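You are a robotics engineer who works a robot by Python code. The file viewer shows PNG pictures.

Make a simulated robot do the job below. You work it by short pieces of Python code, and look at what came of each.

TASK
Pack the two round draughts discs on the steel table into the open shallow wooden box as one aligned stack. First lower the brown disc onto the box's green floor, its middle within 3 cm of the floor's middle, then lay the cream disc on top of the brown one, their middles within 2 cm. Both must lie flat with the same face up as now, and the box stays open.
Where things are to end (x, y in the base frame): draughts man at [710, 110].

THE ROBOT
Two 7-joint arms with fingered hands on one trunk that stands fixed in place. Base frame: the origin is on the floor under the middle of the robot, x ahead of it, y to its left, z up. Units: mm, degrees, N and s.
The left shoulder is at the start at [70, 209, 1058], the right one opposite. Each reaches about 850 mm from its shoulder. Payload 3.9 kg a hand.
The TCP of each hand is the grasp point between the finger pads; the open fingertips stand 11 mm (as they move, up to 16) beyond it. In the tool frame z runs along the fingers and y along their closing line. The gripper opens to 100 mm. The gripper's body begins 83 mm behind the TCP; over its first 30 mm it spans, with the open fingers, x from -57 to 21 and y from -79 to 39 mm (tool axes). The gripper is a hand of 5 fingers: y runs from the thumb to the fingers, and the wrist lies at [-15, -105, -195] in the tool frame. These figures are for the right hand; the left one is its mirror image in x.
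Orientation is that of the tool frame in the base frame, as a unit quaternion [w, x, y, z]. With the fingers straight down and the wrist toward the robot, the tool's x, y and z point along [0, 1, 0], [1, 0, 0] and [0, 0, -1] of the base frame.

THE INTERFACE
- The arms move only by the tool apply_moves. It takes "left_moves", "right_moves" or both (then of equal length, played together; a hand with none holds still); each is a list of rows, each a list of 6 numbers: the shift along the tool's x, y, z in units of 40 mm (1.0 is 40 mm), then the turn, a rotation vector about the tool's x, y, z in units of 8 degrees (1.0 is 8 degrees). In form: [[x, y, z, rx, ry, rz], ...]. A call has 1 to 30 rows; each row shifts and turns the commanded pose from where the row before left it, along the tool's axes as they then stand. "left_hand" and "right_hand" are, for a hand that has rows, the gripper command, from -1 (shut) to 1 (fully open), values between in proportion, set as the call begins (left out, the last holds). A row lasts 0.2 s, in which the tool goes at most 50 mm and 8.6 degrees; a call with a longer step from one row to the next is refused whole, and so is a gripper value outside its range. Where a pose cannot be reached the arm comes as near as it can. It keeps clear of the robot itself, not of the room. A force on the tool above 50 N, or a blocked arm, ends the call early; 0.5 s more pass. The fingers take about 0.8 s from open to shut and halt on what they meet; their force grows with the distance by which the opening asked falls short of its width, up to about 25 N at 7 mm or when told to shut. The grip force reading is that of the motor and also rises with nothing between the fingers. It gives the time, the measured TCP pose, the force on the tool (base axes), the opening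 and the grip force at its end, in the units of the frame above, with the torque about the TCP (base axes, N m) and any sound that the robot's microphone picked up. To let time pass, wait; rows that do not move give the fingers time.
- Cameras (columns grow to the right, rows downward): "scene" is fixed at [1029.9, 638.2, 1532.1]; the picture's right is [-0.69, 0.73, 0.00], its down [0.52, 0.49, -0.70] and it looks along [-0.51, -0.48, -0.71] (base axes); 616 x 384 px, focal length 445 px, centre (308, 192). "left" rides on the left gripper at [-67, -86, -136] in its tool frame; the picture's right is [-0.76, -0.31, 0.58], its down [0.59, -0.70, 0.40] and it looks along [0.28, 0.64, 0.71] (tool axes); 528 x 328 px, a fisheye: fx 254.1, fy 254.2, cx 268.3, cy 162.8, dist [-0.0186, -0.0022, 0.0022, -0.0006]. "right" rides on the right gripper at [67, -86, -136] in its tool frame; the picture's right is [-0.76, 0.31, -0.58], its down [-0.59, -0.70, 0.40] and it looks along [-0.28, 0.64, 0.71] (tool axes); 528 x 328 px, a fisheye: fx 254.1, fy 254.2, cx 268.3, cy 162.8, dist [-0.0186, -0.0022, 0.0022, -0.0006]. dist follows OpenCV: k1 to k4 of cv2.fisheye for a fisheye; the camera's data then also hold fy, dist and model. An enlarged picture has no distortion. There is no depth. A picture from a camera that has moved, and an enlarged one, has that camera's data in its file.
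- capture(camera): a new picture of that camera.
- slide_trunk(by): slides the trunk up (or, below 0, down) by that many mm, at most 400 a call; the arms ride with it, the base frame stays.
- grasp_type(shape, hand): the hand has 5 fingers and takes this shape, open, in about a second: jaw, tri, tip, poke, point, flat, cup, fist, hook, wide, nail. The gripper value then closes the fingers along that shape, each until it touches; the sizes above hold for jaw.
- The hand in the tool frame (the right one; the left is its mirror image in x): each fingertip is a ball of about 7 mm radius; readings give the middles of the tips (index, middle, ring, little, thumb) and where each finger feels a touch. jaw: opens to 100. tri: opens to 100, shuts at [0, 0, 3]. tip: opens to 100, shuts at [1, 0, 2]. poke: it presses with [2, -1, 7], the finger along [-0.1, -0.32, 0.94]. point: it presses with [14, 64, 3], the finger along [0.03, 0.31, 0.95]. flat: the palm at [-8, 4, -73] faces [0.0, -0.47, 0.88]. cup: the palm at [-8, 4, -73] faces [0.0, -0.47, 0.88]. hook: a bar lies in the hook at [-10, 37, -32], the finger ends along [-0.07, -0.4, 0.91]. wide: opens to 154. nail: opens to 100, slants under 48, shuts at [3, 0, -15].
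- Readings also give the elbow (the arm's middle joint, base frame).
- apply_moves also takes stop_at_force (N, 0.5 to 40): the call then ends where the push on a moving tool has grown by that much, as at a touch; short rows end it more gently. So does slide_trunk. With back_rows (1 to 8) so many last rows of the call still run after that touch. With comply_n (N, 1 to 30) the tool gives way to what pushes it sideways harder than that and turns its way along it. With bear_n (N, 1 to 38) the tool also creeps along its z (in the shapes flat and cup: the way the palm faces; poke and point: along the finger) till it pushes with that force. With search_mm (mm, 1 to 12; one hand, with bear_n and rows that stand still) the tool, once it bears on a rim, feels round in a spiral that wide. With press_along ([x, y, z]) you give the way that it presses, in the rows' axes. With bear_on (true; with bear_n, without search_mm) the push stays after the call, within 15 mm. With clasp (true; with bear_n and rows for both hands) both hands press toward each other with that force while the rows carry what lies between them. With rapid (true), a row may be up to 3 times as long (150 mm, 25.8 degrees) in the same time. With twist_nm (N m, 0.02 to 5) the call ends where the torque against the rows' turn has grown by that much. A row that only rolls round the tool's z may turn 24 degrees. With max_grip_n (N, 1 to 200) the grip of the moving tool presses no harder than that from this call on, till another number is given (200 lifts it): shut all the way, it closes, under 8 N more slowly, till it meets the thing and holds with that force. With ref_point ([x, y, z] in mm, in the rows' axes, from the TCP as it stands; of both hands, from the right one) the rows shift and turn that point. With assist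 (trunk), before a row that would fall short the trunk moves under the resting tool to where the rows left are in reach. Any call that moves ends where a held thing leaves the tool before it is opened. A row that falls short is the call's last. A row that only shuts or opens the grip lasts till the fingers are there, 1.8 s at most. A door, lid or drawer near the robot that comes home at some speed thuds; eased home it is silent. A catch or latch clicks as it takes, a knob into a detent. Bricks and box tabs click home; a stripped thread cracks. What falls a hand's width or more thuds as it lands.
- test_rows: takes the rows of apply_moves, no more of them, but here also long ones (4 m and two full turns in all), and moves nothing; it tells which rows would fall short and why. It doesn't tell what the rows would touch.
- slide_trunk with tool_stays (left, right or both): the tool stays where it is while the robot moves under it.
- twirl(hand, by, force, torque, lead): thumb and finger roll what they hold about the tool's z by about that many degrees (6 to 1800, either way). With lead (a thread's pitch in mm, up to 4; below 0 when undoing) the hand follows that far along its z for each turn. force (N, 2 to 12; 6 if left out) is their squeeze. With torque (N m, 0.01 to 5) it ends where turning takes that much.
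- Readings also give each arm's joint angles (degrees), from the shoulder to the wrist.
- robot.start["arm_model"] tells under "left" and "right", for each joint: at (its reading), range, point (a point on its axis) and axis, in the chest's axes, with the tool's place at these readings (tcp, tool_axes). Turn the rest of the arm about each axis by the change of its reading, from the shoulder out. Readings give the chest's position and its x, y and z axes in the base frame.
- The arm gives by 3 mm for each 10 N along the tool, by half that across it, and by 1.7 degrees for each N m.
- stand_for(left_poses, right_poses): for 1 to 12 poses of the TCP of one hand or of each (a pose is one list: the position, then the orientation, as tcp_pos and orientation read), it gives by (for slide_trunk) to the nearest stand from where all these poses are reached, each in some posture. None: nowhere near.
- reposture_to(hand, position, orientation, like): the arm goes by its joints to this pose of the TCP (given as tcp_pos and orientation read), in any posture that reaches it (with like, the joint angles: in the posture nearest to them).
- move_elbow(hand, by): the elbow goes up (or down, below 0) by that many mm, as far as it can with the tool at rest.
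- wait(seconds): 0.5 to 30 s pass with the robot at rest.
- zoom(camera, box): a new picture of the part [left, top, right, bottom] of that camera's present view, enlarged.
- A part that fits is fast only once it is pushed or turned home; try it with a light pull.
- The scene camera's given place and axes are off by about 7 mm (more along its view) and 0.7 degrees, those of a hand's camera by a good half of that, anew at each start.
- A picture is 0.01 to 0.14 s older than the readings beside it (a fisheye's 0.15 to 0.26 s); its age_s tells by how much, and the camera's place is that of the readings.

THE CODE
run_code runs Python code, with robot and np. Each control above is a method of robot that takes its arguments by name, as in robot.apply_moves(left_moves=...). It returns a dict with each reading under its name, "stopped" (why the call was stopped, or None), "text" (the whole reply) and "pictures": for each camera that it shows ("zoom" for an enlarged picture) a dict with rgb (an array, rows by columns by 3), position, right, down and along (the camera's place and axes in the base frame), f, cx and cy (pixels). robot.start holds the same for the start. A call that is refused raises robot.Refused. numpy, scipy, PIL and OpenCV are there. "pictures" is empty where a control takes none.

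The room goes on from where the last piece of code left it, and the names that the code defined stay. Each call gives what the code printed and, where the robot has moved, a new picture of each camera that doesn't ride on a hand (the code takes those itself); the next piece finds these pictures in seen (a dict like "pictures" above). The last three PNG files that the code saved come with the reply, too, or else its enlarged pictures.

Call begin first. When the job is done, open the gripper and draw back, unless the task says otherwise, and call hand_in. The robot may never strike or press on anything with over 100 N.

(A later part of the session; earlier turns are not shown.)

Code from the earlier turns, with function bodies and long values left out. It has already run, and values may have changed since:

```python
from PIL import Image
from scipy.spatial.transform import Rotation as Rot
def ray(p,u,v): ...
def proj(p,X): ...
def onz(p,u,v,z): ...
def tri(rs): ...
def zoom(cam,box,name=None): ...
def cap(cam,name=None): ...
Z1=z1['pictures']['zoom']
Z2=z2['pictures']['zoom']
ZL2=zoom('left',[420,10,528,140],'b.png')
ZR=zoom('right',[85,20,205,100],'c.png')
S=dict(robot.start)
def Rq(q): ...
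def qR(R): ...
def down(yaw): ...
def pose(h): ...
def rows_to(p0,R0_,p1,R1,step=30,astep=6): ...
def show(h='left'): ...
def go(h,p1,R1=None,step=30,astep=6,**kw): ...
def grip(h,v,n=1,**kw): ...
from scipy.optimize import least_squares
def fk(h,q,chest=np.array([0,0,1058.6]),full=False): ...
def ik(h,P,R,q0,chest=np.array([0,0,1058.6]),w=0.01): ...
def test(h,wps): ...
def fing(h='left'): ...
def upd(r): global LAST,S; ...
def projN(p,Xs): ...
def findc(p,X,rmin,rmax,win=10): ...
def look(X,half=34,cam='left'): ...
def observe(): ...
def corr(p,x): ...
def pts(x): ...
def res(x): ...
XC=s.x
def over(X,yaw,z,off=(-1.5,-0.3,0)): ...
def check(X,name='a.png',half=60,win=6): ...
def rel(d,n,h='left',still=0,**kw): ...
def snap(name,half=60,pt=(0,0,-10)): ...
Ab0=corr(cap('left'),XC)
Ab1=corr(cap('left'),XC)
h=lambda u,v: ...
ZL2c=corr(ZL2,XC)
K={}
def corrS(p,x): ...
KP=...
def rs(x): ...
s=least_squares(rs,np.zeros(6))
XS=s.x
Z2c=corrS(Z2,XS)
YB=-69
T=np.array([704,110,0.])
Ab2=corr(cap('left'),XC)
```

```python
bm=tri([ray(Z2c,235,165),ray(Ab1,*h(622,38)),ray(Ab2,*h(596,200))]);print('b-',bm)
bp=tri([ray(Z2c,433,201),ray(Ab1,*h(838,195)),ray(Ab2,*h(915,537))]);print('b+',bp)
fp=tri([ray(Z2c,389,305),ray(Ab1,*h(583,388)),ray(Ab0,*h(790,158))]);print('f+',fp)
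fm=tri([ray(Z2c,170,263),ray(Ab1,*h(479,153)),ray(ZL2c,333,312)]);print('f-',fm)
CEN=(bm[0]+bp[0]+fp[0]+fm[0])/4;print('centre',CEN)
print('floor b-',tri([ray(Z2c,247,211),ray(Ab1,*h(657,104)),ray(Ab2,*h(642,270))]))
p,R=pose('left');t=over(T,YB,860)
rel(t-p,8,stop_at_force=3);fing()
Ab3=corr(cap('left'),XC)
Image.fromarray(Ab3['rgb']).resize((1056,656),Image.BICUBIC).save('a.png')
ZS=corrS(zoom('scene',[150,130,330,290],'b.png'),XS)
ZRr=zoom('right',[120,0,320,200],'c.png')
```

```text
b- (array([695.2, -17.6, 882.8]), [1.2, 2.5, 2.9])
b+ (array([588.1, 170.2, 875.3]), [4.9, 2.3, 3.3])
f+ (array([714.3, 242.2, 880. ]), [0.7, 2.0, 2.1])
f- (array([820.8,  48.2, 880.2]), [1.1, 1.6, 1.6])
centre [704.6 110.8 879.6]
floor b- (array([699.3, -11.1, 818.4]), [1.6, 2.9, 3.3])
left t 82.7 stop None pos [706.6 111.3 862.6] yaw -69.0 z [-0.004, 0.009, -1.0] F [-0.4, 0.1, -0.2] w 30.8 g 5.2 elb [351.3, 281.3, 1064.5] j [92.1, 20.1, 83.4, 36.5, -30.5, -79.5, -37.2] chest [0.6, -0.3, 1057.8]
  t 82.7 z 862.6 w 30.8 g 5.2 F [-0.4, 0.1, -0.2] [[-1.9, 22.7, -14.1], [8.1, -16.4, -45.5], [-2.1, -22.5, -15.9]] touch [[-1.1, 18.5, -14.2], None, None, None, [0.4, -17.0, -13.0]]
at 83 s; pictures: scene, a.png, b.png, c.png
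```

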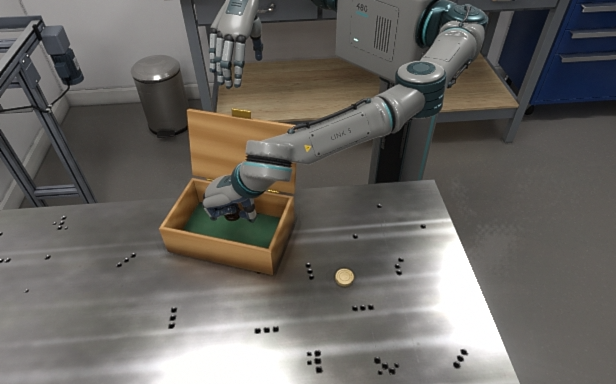

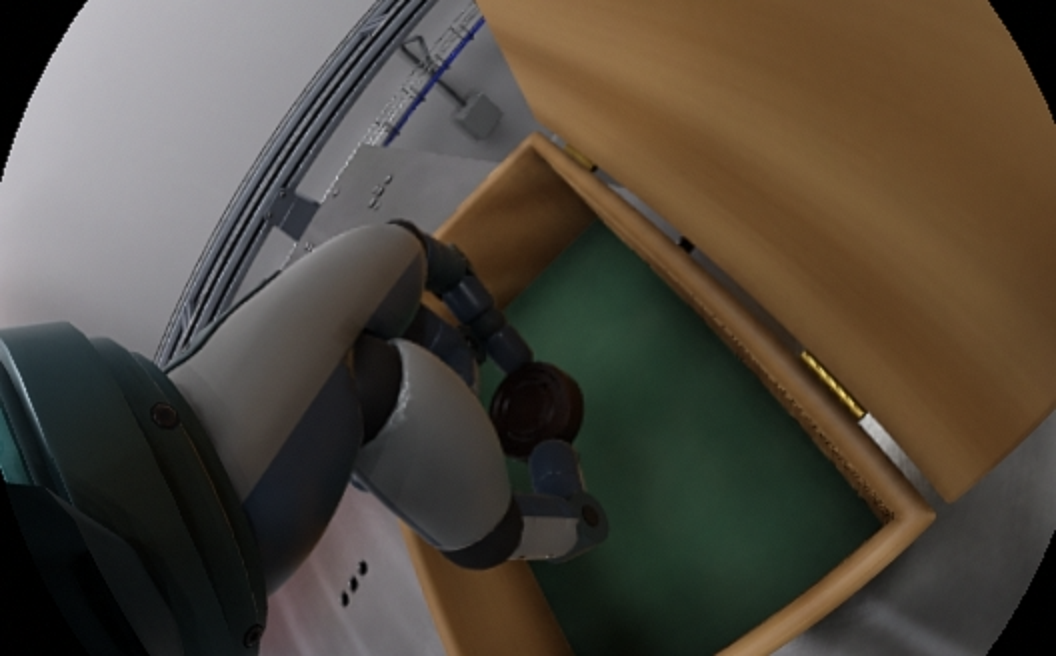

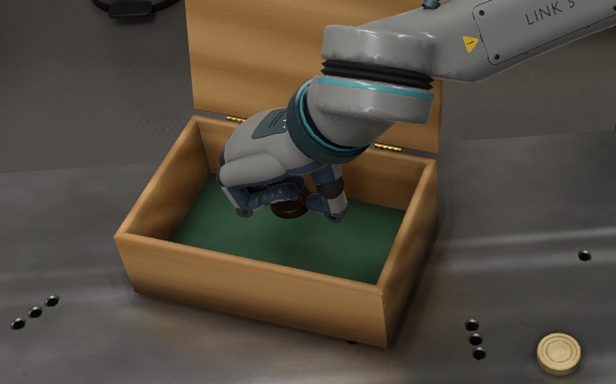

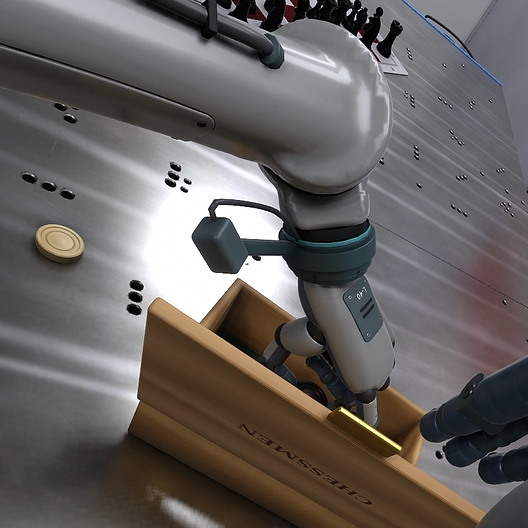

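```python
r=rel((-1.5,-0.5,-36),8,stop_at_force=2.5);fing()
if not r['stopped']:
    r=rel((0,0,-28),24,stop_at_force=2);fing()
Ab4=corr(cap('left'),XC)
Image.fromarray(Ab4['rgb']).resize((1056,656),Image.BICUBIC).save('a.png')
ZS=corrS(zoom('scene',[150,130,330,290],'b.png'),XS)
Z=snap('c.png')
```

```text
left t 84.8 stop None pos [703.1 112.2 826.5] yaw -69.0 z [-0.004, 0.009, -1.0] F [-0.4, 0.2, -0.5] w 30.8 g 5.3 elb [351.6, 282.1, 1047.8] j [89.2, 20.5, 82.1, 37.5, -31.2, -75.4, -40.1] chest [0.4, -0.3, 1058.0]
  t 84.8 z 826.5 w 30.8 g 5.3 F [-0.4, 0.2, -0.5] [[-1.9, 22.7, -14.1], [8.1, -16.4, -45.5], [-2.1, -22.5, -15.9]] touch [[-2.3, 18.1, -13.7], None, None, None, [0.6, -16.3, -13.0]]
left t 89.7 stop stopped in row 22 (left hand): the force on the tool changed by as much as was asked; the commanded pose now lies on the row's line, as far along as the tool got pos [702.8 111.1 802.1] yaw -69.0 z [-0.003, 0.008, -1.0] F [-0.2, 0.0, 0.1] w 30.9 g 5.6 elb [349.3, 281.4, 1037.3] j [87.1, 19.8, 81.6, 36.2, -31.1, -73.5, -42.6] chest [0.3, -0.3, 1058.0]
  t 89.7 z 802.1 w 30.9 g 5.6 F [-0.2, 0.0, 0.1] [[-1.9, 22.7, -14.1], [8.1, -16.4, -45.5], [-2.1, -22.5, -15.9]] touch [[-2.2, 18.2, -12.1], None, None, None, [-0.8, -17.1, -12.3]]
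at 90 s; pictures: scene, a.png, b.png, c.png
```

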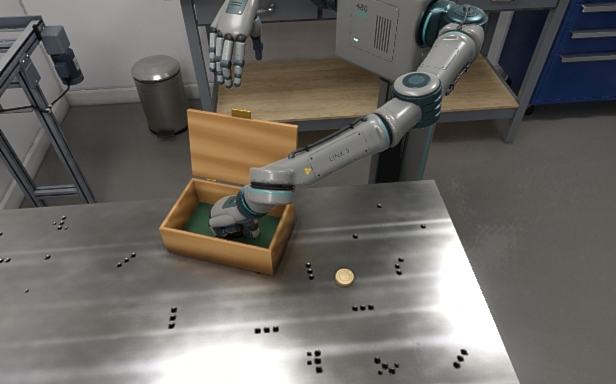

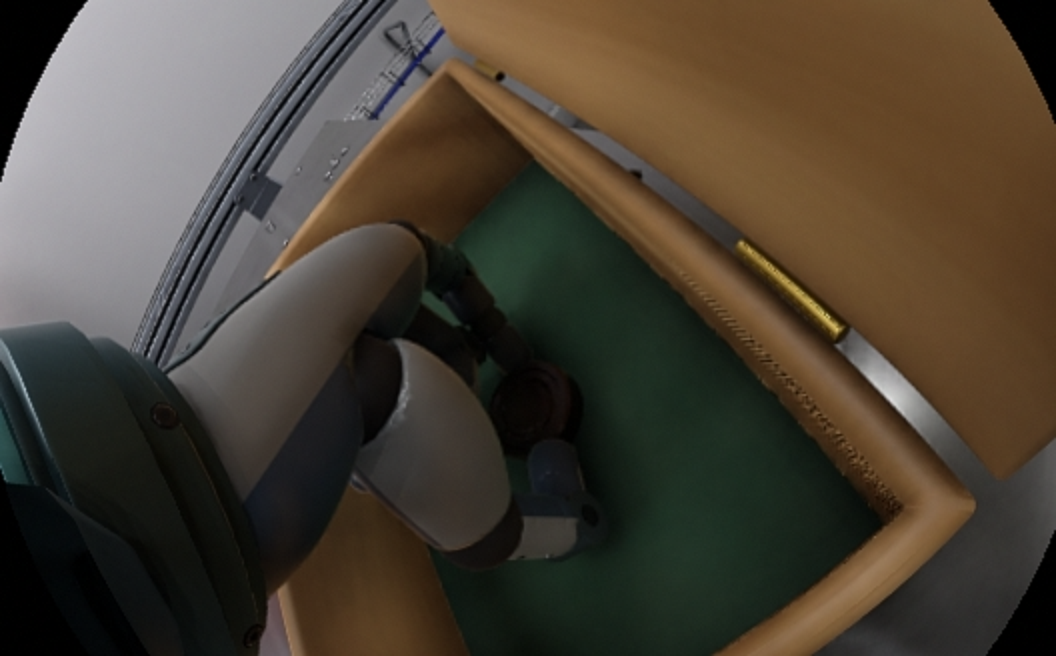

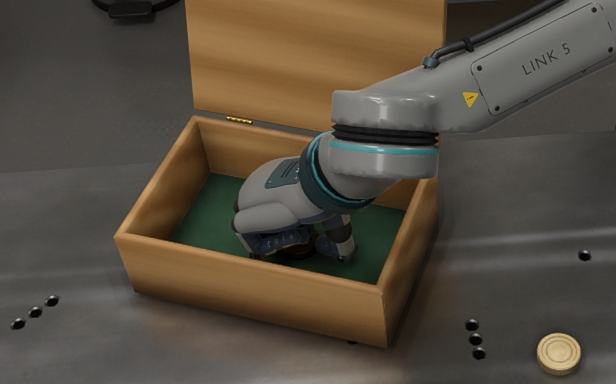

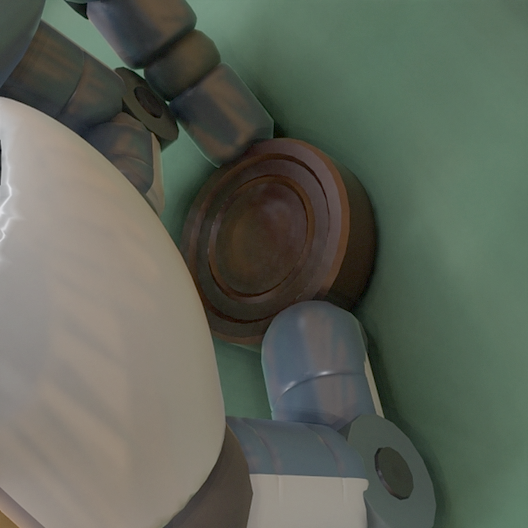

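```python
grip('left',-0.08,n=6);show();fing()
Z=snap('a.png')
if S['left_gripper_width']>40:
    rel((0,0,24),6);fing()
    rel((0,0,36),4);fing()
    Xin=check(np.array([702,110,815.5]),'b.png',win=8)
    rel((0,0,56),5)
```

```text
left t 91.6 stop None pos [703.1 112.  803.1] yaw -69.0 z [-0.004, 0.009, -1.0] F [-0.6, 0.0, 1.5] w 46.3 g 0.1 elb [348.6, 275.1, 1040.9] j [87.1, 19.5, 81.7, 35.7, -31.0, -73.7, -42.7] chest [0.2, -0.4, 1058.0]
  t 91.6 z 803.1 w 46.3 g 0.1 F [-0.6, 0.0, 1.5] [[-1.1, 30.8, -14.4], [8.3, -12.3, -33.6], [-0.6, -29.7, -13.4]] touch [None, None, None, None, [2.4, -24.1, -5.2]]
left t 93.2 stop None pos [703.3 111.1 826.9] yaw -69.0 z [-0.004, 0.009, -1.0] F [-0.6, 1.2, -0.3] w 46.4 g 0.1 elb [351.9, 281.7, 1050.9] j [89.6, 20.4, 81.2, 37.3, -30.2, -75.3, -40.5] chest [0.3, -0.3, 1058.0]
  t 93.2 z 826.9 w 46.4 g 0.1 F [-0.6, 1.2, -0.3] [[-1.1, 30.8, -14.4], [8.3, -12.3, -33.6], [-0.6, -29.7, -13.4]] touch None
left t 94.4 stop None pos [702.3 112.6 861.8] yaw -68.9 z [-0.004, 0.009, -1.0] F [0.9, 0.4, 0.4] w 46.4 g 0.0 elb [347.6, 286.5, 1071.5] j [93.4, 21.2, 80.5, 38.9, -28.8, -78.0, -37.2] chest [0.3, -0.4, 1058.0]
  t 94.4 z 861.8 w 46.4 g 0.0 F [0.9, 0.4, 0.4] [[-1.1, 30.8, -14.4], [8.3, -12.3, -33.6], [-0.6, -29.7, -13.4]] touch None
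disc [705.4 109.  815.5] score 12.1 in tool [ 1.6  4.9 46.3]
left t 95.8 stop None pos [703.9 112.1 917.1] yaw -68.9 z [-0.004, 0.009, -1.0] F [0.0, -1.2, 0.5] w 46.4 g 0.0 elb [346.0, 278.5, 1097.1] j [98.4, 19.9, 80.2, 36.3, -25.3, -84.3, -33.3] chest [0.3, -0.4, 1058.0]
at 96 s; pictures: scene, a.png, b.png
```

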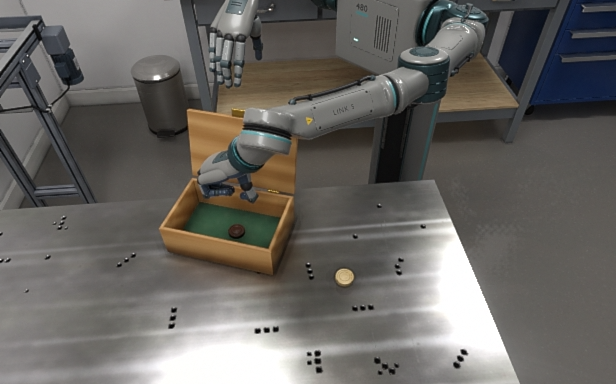

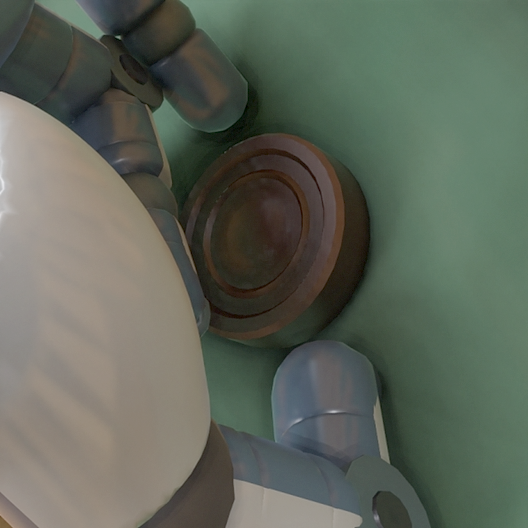

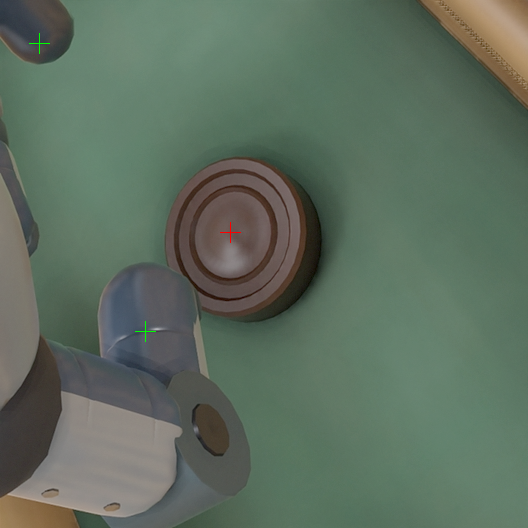

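```python
Xc=pts(XC)['cream']
go('left',(695,270,920),down(-58),step=20,astep=4)
go('left',over(Xc,0,880),down(0),step=20,astep=5)
go('left',over(Xc,0,840),down(0),step=10)
c=check(Xc,'a.png');fing()
p,R=pose('left');rel(over(c,0,816)-p,5,still=2)
c=check(Xc,'b.png');fing()
```

```text
left t 97.8 stop None pos [694.9 270.3 920.8] yaw -58.4 z [0.002, -0.008, -1.0] F [-0.2, 0.5, 0.0] w 46.4 g 0.1 elb [315.2, 360.0, 1092.3] j [98.9, 37.3, 80.7, 41.2, -26.2, -85.4, -34.3] chest [0.8, -0.0, 1061.0]
left t 100.6 stop None pos [631.6 348.9 881.9] yaw 0.3 z [0.006, 0.003, -1.0] F [-0.7, -0.6, 0.8] w 46.4 g 0.2 elb [200.5, 460.6, 1111.8] j [118.9, 65.5, 56.0, 91.6, -81.3, -56.7, 44.9] chest [0.4, 0.5, 1060.0]
left t 102.1 stop None pos [629.4 348.9 838. ] yaw 0.2 z [-0.003, 0.003, -1.0] F [0.3, -0.7, 1.0] w 46.4 g 0.1 elb [207.8, 461.4, 1103.7] j [113.8, 65.1, 55.6, 91.1, -85.7, -51.5, 45.4] chest [0.6, 0.7, 1059.5]
disc [631.7 346.  808.3] score 5.1 in tool [-3.   2.4 29.7]
  t 102.1 z 838.0 w 46.4 g 0.1 F [0.3, -0.7, 1.0] [[-1.1, 30.8, -14.4], [8.3, -12.3, -33.6], [-0.6, -29.7, -13.4]] touch None
left t 103.6 stop None pos [633.3 348.4 815.6] yaw 0.2 z [-0.003, 0.003, -1.0] F [0.5, 1.4, -0.4] w 46.4 g 0.0 elb [216.8, 456.9, 1099.4] j [111.7, 63.7, 54.4, 90.0, -87.8, -48.0, 45.8] chest [0.5, 0.5, 1059.5]
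disc [633.1 346.2 808.3] score 3.7 in tool [-2.2 -0.2  7.3]
  t 103.6 z 815.6 w 46.4 g 0.0 F [0.5, 1.4, -0.4] [[-1.1, 30.8, -14.4], [8.3, -12.3, -33.6], [-0.6, -29.7, -13.4]] touch None
at 104 s; pictures: scene, a.png, b.png
```

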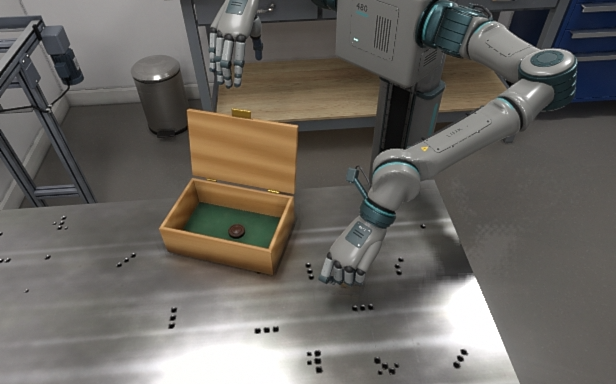

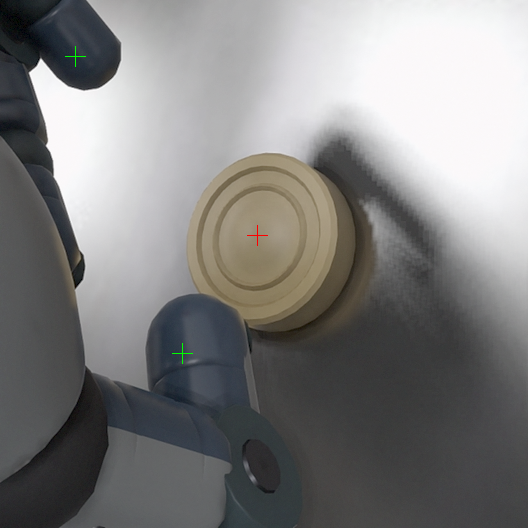

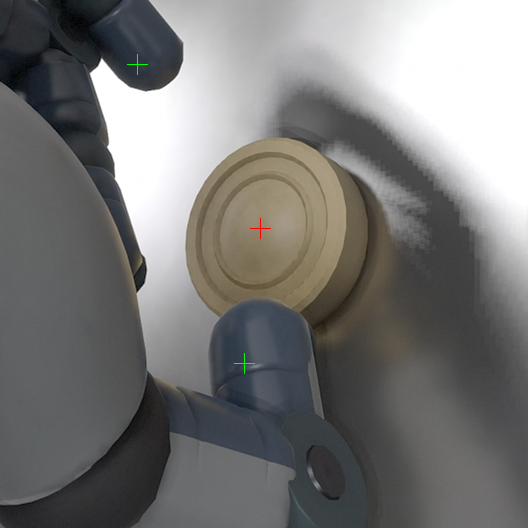

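```python
rel((-0.3,-0.3,-14.5),5);fing()
upd(robot.apply_moves(left_moves=[[0]*6]*7,bear_n=3));show();fing()
c=check(Xc,'a.png')
```

```text
left t 104.9 stop None pos [632.6 347.9 800.8] yaw 0.2 z [-0.003, 0.003, -1.0] F [0.6, -0.4, -0.2] w 46.4 g 0.0 elb [218.8, 455.0, 1095.7] j [110.4, 63.2, 53.5, 89.5, -89.5, -45.7, 46.3] chest [0.6, 0.5, 1059.5]
  t 104.9 z 800.8 w 46.4 g 0.0 F [0.6, -0.4, -0.2] [[-1.1, 30.8, -14.4], [8.3, -12.3, -33.6], [-0.6, -29.7, -13.4]] touch None
left t 106.5 stop None pos [633.  347.4 794.8] yaw 0.2 z [-0.003, 0.003, -1.0] F [0.3, 0.4, 2.8] w 46.7 g 0.0 elb [222.4, 453.5, 1091.8] j [109.8, 62.9, 53.1, 89.2, -90.1, -44.7, 46.5] chest [-0.1, 0.3, 1059.6]
  t 106.5 z 794.8 w 46.7 g 0.0 F [0.3, 0.4, 2.8] [[-1.1, 30.8, -14.4], [8.3, -12.3, -33.6], [-0.6, -29.7, -13.4]] touch [None, None, None, None, [1.6, -24.6, -5.5]]
disc [631.7 346.8 808.3] score 2.6 in tool [ -0.6  -1.4 -13.5]
at 107 s; pictures: scene, a.png
```

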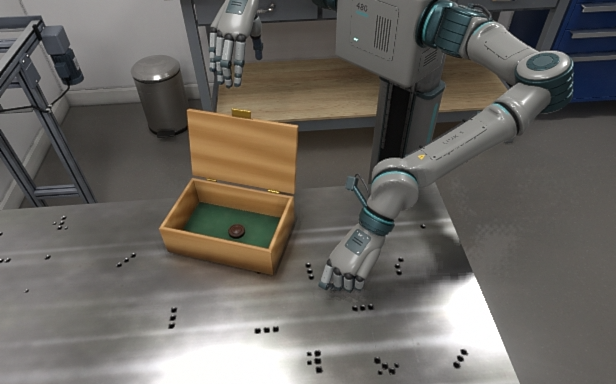

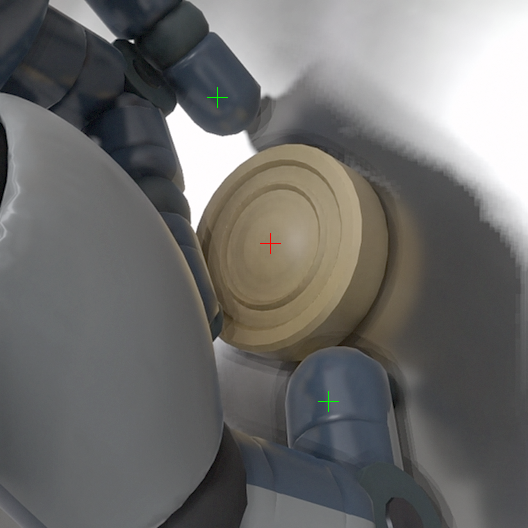

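```python
upd(robot.apply_moves(left_moves=[[0]*6]*8,left_hand=-1,bear_n=3,max_grip_n=5));show();fing()
Z=snap('a.png')
if 28<S['left_gripper_width']<40:
    rel((0,0,24),4,still=2);fing()
    Zh=snap('b.png')
    p,R=pose('left');c,uv,s=findc(Zh,p+R.apply([-1,0,-13.5]),6,18.5,5);INH=R.inv().apply(c-p);print('in hand',INH,s)
```

```text
left t 109.1 stop None pos [633.1 346.4 794.7] yaw 0.2 z [-0.001, 0.001, -1.0] F [-0.1, 0.9, 3.9] w 30.9 g 4.9 elb [222.4, 453.5, 1091.8] j [109.8, 62.8, 53.0, 89.3, -90.4, -44.4, 46.7] chest [0.3, 0.4, 1059.5]
  t 109.1 z 794.7 w 30.9 g 4.9 F [-0.1, 0.9, 3.9] [[-1.9, 22.5, -13.8], [7.5, -15.9, -46.0], [-1.3, -23.3, -15.5]] touch [[-3.4, 18.8, -11.5], None, None, None, [0.5, -16.9, -11.3]]
left t 110.4 stop None pos [632.7 346.5 817.5] yaw 0.2 z [-0.003, 0.003, -1.0] F [0.6, -0.8, -0.5] w 30.7 g 5.3 elb [214.4, 457.1, 1101.5] j [112.7, 63.5, 53.3, 90.1, -87.6, -47.7, 46.0] chest [0.5, 0.5, 1059.5]
  t 110.4 z 817.5 w 30.7 g 5.3 F [0.6, -0.8, -0.5] [[-1.9, 22.5, -13.8], [7.5, -15.9, -46.0], [-1.3, -23.3, -15.5]] touch [[-1.9, 17.7, -14.0], None, None, None, [-0.3, -16.8, -11.2]]
in hand [ -0.4   1.4 -13.5] 2.4410671099408434
at 110 s; pictures: scene, a.png, b.png
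```

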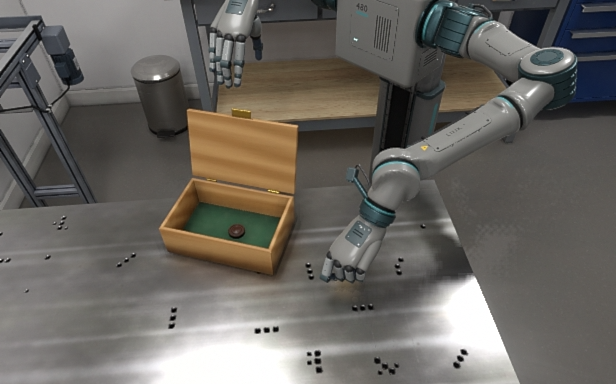

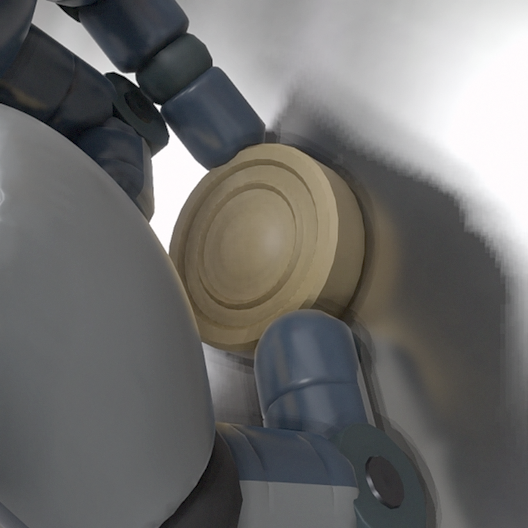

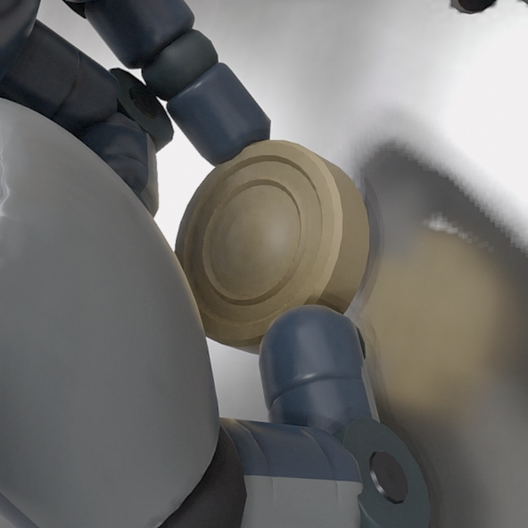

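```python
rel((0,0,105),8)
go('left',(695,275,920),down(-60),step=20,astep=5);fing()
OFF=(-0.6,1.0,0)
go('left',over(Xin,YB,920,OFF),down(YB),step=15,astep=3);fing()
p,R=pose('left')
r=rel(over(Xin,YB,865,OFF)-p,8,stop_at_force=3);fing()
cb=check(Xin,'a.png',half=70,win=6)
```

```text
left t 112.5 stop None pos [633.2 346.4 924.3] yaw 0.2 z [-0.003, 0.003, -1.0] F [-0.1, -0.8, -0.5] w 30.7 g 4.5 elb [204.2, 455.1, 1127.7] j [122.6, 63.9, 57.5, 89.4, -75.2, -62.9, 43.9] chest [-0.6, 0.4, 1058.7]
left t 115.5 stop None pos [695.7 274.9 917.4] yaw -60.1 z [0.001, -0.004, -1.0] F [-0.8, 0.3, 0.7] w 30.4 g 5.1 elb [314.7, 354.5, 1094.6] j [99.4, 35.9, 78.3, 38.1, -22.3, -87.4, -37.3] chest [-0.5, 0.3, 1058.7]
  t 115.5 z 917.4 w 30.4 g 5.1 F [-0.8, 0.3, 0.7] [[-3.0, 22.4, -13.9], [7.5, -15.9, -46.0], [-1.3, -23.3, -15.5]] touch [[-1.4, 16.6, -14.5], None, None, None, [-0.1, -17.5, -10.8]]
left t 118.2 stop None pos [703.1 111.6 920.7] yaw -68.8 z [-0.003, 0.006, -1.0] F [0.0, 0.6, 0.1] w 30.4 g 5.2 elb [350.3, 278.0, 1097.9] j [98.3, 19.8, 80.2, 36.3, -25.2, -84.0, -33.3] chest [-0.4, 0.6, 1063.1]
  t 118.2 z 920.7 w 30.4 g 5.2 F [0.0, 0.6, 0.1] [[-3.0, 22.4, -13.9], [7.5, -15.9, -46.0], [-3.1, -22.7, -14.7]] touch [[-1.4, 16.5, -14.2], None, None, None, [-1.4, -16.6, -12.9]]
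left t 120.9 stop None pos [706.  108.3 863.1] yaw -68.9 z [-0.003, 0.006, -1.0] F [-0.2, -0.7, -0.5] w 30.4 g 4.7 elb [349.1, 277.6, 1072.9] j [93.4, 19.2, 78.6, 35.9, -26.1, -78.0, -38.6] chest [-0.3, 1.1, 1063.1]
  t 120.9 z 863.1 w 30.4 g 4.7 F [-0.2, -0.7, -0.5] [[-3.0, 22.4, -13.9], [7.5, -15.9, -46.0], [-3.1, -22.7, -14.7]] touch [[-2.2, 17.8, -14.4], None, None, None, [-0.8, -17.1, -11.3]]
disc [703.2 108.4 815.5] score 13.9 in tool [-2.5 -0.8 47.6]
at 121 s; pictures: scene, a.png
```

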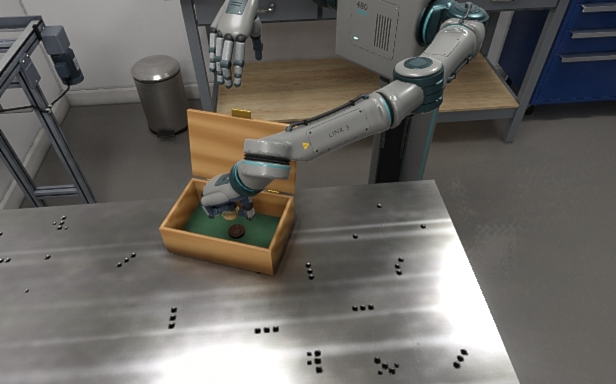

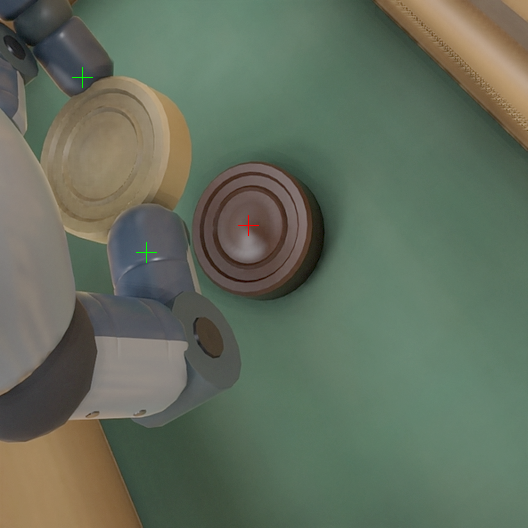

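```python
Xin=np.array([703.8,109.2,815.5])
p,R=pose('left')
r=rel(over(Xin,YB,826,OFF)-p,8,still=2,stop_at_force=2.5);fing()
Z=snap('a.png',half=70,pt=(0,0,0))
p,R=pose('left');e=over(Xin,YB,0,OFF)-p;print('err',e[:2])
if not r['stopped']:
    r=rel((0.6*e[0],0.6*e[1],-7),4,still=2,stop_at_force=2);fing()
    p,R=pose('left');e=over(Xin,YB,0,OFF)-p;print('err',e[:2])
if not r['stopped']:
    r=rel((0,0,-14),16,stop_at_force=1.8);fing()
Z=snap('b.png',half=70,pt=(0,0,-5))
ZS=zoom('scene',[200,195,280,255],'c.png')
```

```text
left t 123.0 stop None pos [704.4 111.3 826.6] yaw -68.9 z [-0.003, 0.006, -1.0] F [0.1, 0.4, -0.1] w 30.4 g 5.5 elb [352.8, 277.1, 1060.0] j [90.3, 19.6, 77.6, 36.2, -26.6, -74.3, -42.1] chest [-0.3, 1.0, 1063.1]
  t 123.0 z 826.6 w 30.4 g 5.5 F [0.1, 0.4, -0.1] [[-3.0, 22.4, -13.9], [7.5, -15.9, -46.0], [-3.1, -22.7, -14.7]] touch [[-1.7, 16.6, -13.8], None, None, None, [-1.2, -17.1, -12.1]]
err [-0.4 -1. ]
left t 124.5 stop None pos [703.  110.6 819.5] yaw -68.8 z [-0.003, 0.006, -1.0] F [-0.5, -0.4, -0.3] w 30.4 g 5.1 elb [351.0, 278.4, 1056.4] j [89.6, 19.6, 77.4, 36.2, -26.7, -73.5, -42.8] chest [-0.3, 1.0, 1063.1]
  t 124.5 z 819.5 w 30.4 g 5.1 F [-0.5, -0.4, -0.3] [[-3.0, 22.4, -13.9], [7.5, -15.9, -46.0], [-3.1, -22.7, -14.7]] touch [[-2.4, 17.4, -14.6], None, None, None, [-1.2, -16.9, -10.8]]
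err [ 1.  -0.3]
left t 127.4 stop stopped in row 12 (left hand): the force on the tool changed by as much as was asked; the commanded pose now lies on the row's line, as far along as the tool got pos [704.3 109.5 811.8] yaw -68.9 z [-0.003, 0.006, -1.0] F [-0.2, 0.4, -0.2] w 30.5 g 5.0 elb [354.2, 272.9, 1050.6] j [89.0, 19.2, 77.2, 35.6, -26.7, -72.9, -43.5] chest [-0.4, 1.0, 1063.1]
  t 127.4 z 811.8 w 30.5 g 5.0 F [-0.2, 0.4, -0.2] [[-3.0, 22.4, -13.9], [7.5, -15.9, -46.0], [-2.1, -22.8, -14.8]] touch [[-2.7, 18.2, -13.3], None, None, None, [0.3, -17.5, -10.0]]
at 127 s; pictures: scene, a.png, b.png, c.png
```

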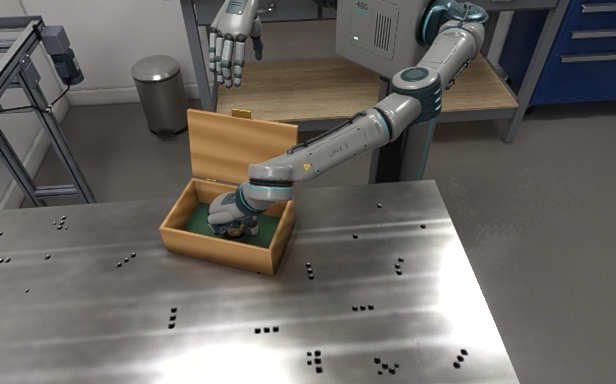

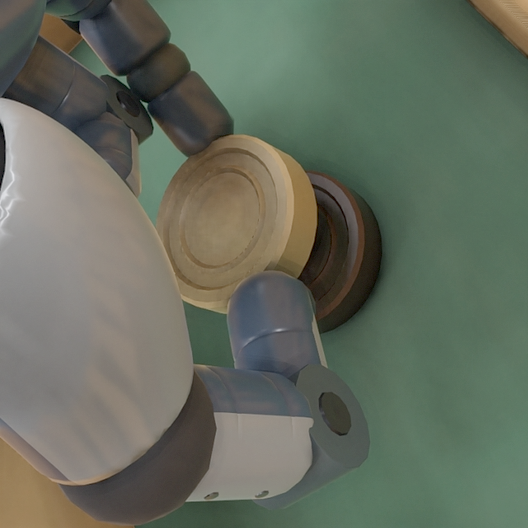

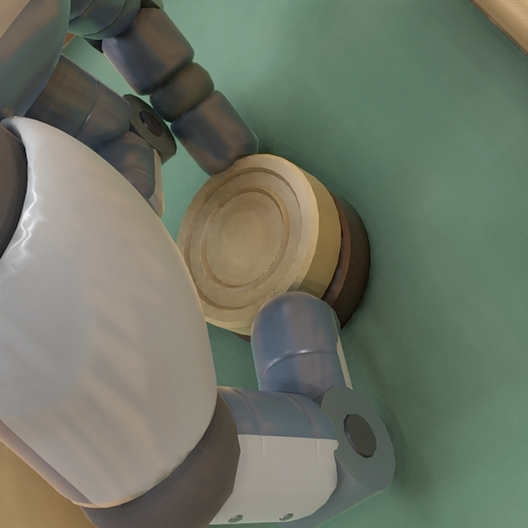

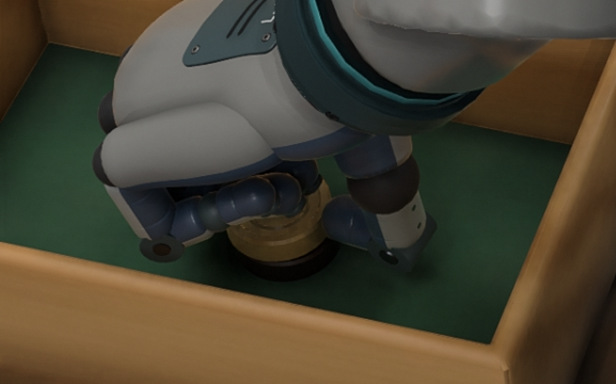

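```python
grip('left',-0.05,n=6);show();fing()
Z=snap('a.png',half=70,pt=(0,0,-5))
if S['left_gripper_width']>40:
    rel((0,0,24),8);fing()
    rel((0,0,36),4);fing()
    ct=check(np.array([704,109,825.]),'b.png',win=8)
    rel((0,0,52),5)
```

```text
left t 129.3 stop None pos [704.4 109.5 811.7] yaw -68.9 z [-0.003, 0.006, -1.0] F [0.0, 0.3, -0.5] w 47.0 g 0.1 elb [354.2, 272.9, 1050.6] j [89.0, 19.2, 77.3, 35.6, -26.7, -72.9, -43.6] chest [-0.3, 1.0, 1063.1]
  t 129.3 z 811.7 w 47.0 g 0.1 F [0.0, 0.3, -0.5] [[-0.9, 30.6, -13.9], [8.4, -12.7, -31.5], [-0.9, -31.0, -13.1]] touch None
left t 131.4 stop None pos [703.6 111.3 836. ] yaw -68.8 z [-0.003, 0.006, -1.0] F [0.6, 0.2, 0.6] w 47.0 g 0.1 elb [349.2, 277.2, 1063.3] j [91.5, 19.6, 76.8, 36.5, -25.8, -74.8, -41.4] chest [-0.3, 1.1, 1063.1]
  t 131.4 z 836.0 w 47.0 g 0.1 F [0.6, 0.2, 0.6] [[-0.9, 30.6, -13.9], [8.4, -12.7, -31.5], [-0.9, -31.0, -13.1]] touch None
left t 132.6 stop None pos [704.3 111.6 871.4] yaw -68.9 z [-0.003, 0.006, -1.0] F [-0.3, 0.4, 0.9] w 47.0 g 0.0 elb [346.3, 279.1, 1078.2] j [95.0, 20.0, 76.3, 37.3, -24.2, -77.8, -38.4] chest [-0.4, 1.0, 1063.1]
  t 132.6 z 871.4 w 47.0 g 0.0 F [-0.3, 0.4, 0.9] [[-0.9, 30.6, -13.9], [8.4, -12.7, -31.5], [-0.9, -31.0, -13.1]] touch None
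disc [705.4 107.8 825. ] score 9.2 in tool [-0.3  4.2 46.4]
left t 134.1 stop None pos [704.7 109.9 922.3] yaw -68.9 z [-0.003, 0.006, -1.0] F [-0.4, -0.4, 0.3] w 47.0 g 0.0 elb [350.6, 276.5, 1104.1] j [99.6, 19.0, 76.2, 35.3, -21.3, -83.5, -34.6] chest [-0.3, 1.0, 1063.1]
at 134 s; pictures: scene, a.png, b.png
```

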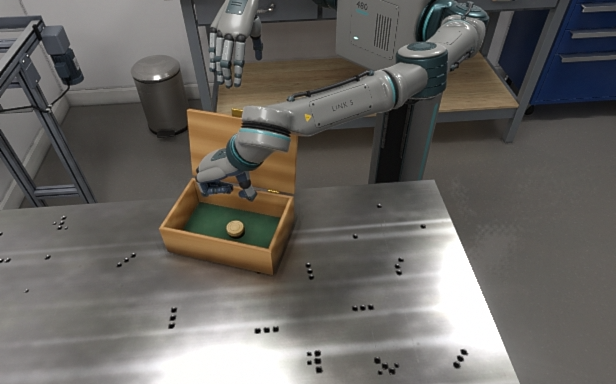

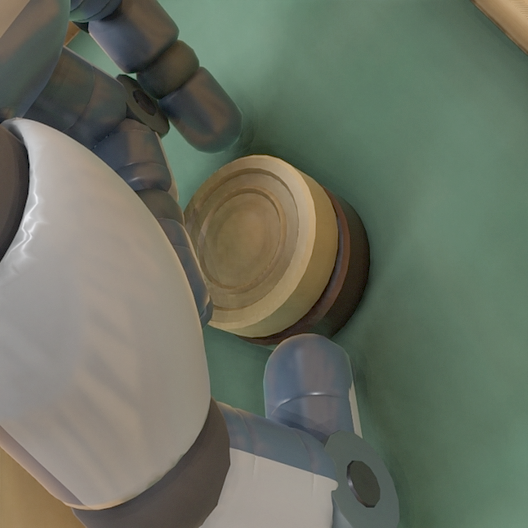

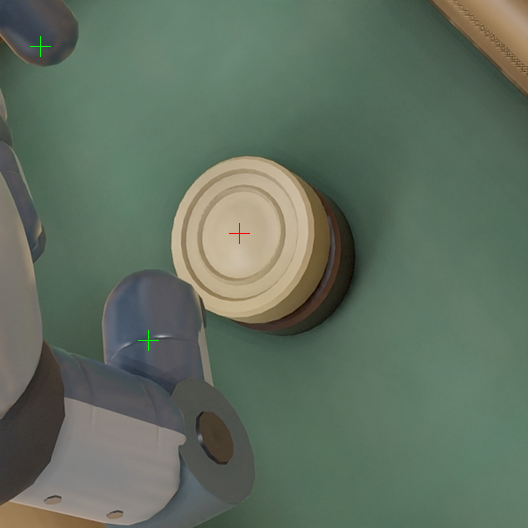

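```python
go('left',(695,275,930),down(-58),step=20,astep=4)
go('left',(560,420,1020),down(5),step=25,astep=5)
grip('left',1,n=4,max_grip_n=200)
upd(robot.wait(seconds=2));show()
F1=corrS(zoom('scene',[205,205,269,253],'a.png'),XS)
F2=corrS(zoom('scene',[140,95,320,290],'b.png'),XS)
c,uv,s=findc(F1,np.array([705,109,825.]),6,18.5,10);print('cream by scene',c,s,'box middle',CEN)
print('change vs start',np.abs(F2['rgb'].astype(int)-Z2['rgb'].astype(int)).mean())
Image.fromarray(np.clip(np.abs(F2['rgb'].astype(int)-Z2['rgb'].astype(int))*3,0,255).astype('uint8')).save('c.png')
```

```text
left t 136.3 stop None pos [694.7 276.1 927.7] yaw -58.4 z [0.001, -0.002, -1.0] F [0.0, 0.1, 0.4] w 47.0 g 0.0 elb [313.8, 352.5, 1102.3] j [101.8, 36.3, 74.8, 39.2, -20.8, -86.2, -35.8] chest [-0.2, -0.2, 1060.8]
left t 139.4 stop None pos [ 559.5  419.8 1020.6] yaw 5.1 z [-0.003, -0.003, -1.0] F [-0.2, 0.4, -0.4] w 47.0 g 0.0 elb [136.4, 486.8, 1121.1] j [141.2, 77.8, 56.5, 94.9, -67.1, -84.8, 45.8] chest [-0.1, -0.6, 1064.2]
left t 142.7 stop None pos [ 559.8  419.7 1020.5] yaw 5.1 z [-0.004, -0.002, -1.0] F [0.1, 0.4, -0.4] w 100.2 g 0.1 elb [136.4, 486.8, 1121.1] j [141.1, 77.7, 56.6, 94.8, -67.0, -84.7, 45.6] chest [-0.1, -0.6, 1064.2]
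cream by scene [695.8 109.2 825. ] 7.235682148526827 box middle [704.6 110.8 879.6]
change vs start 7.121954759650072
at 143 s; pictures: scene, a.png, b.png, c.png
```

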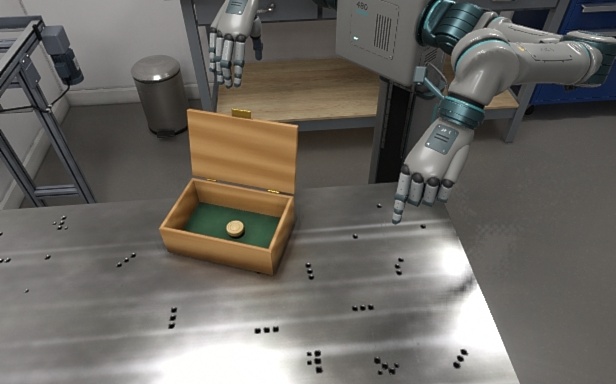

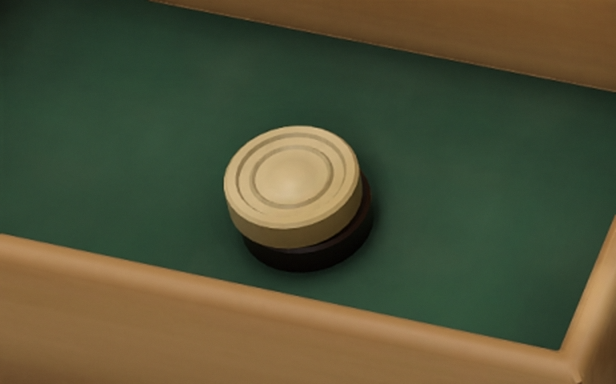

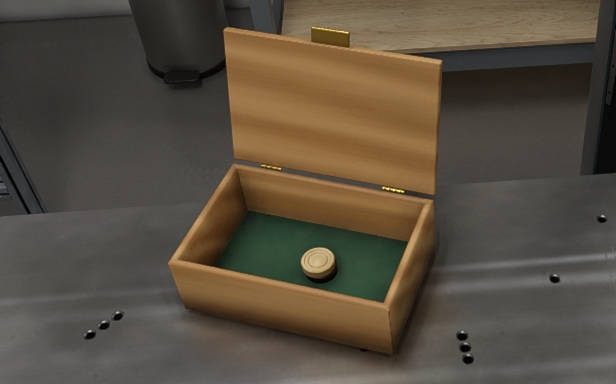

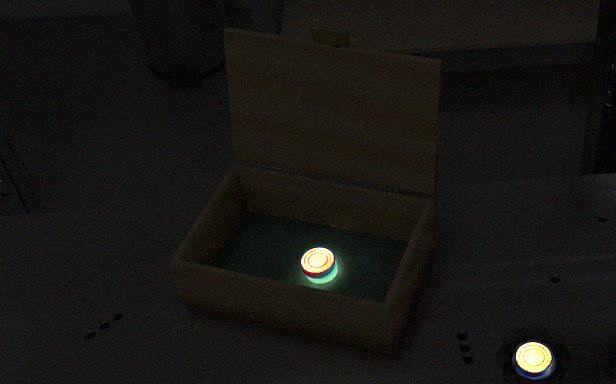

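Request:
hand_in()

```text
Handed in.
```

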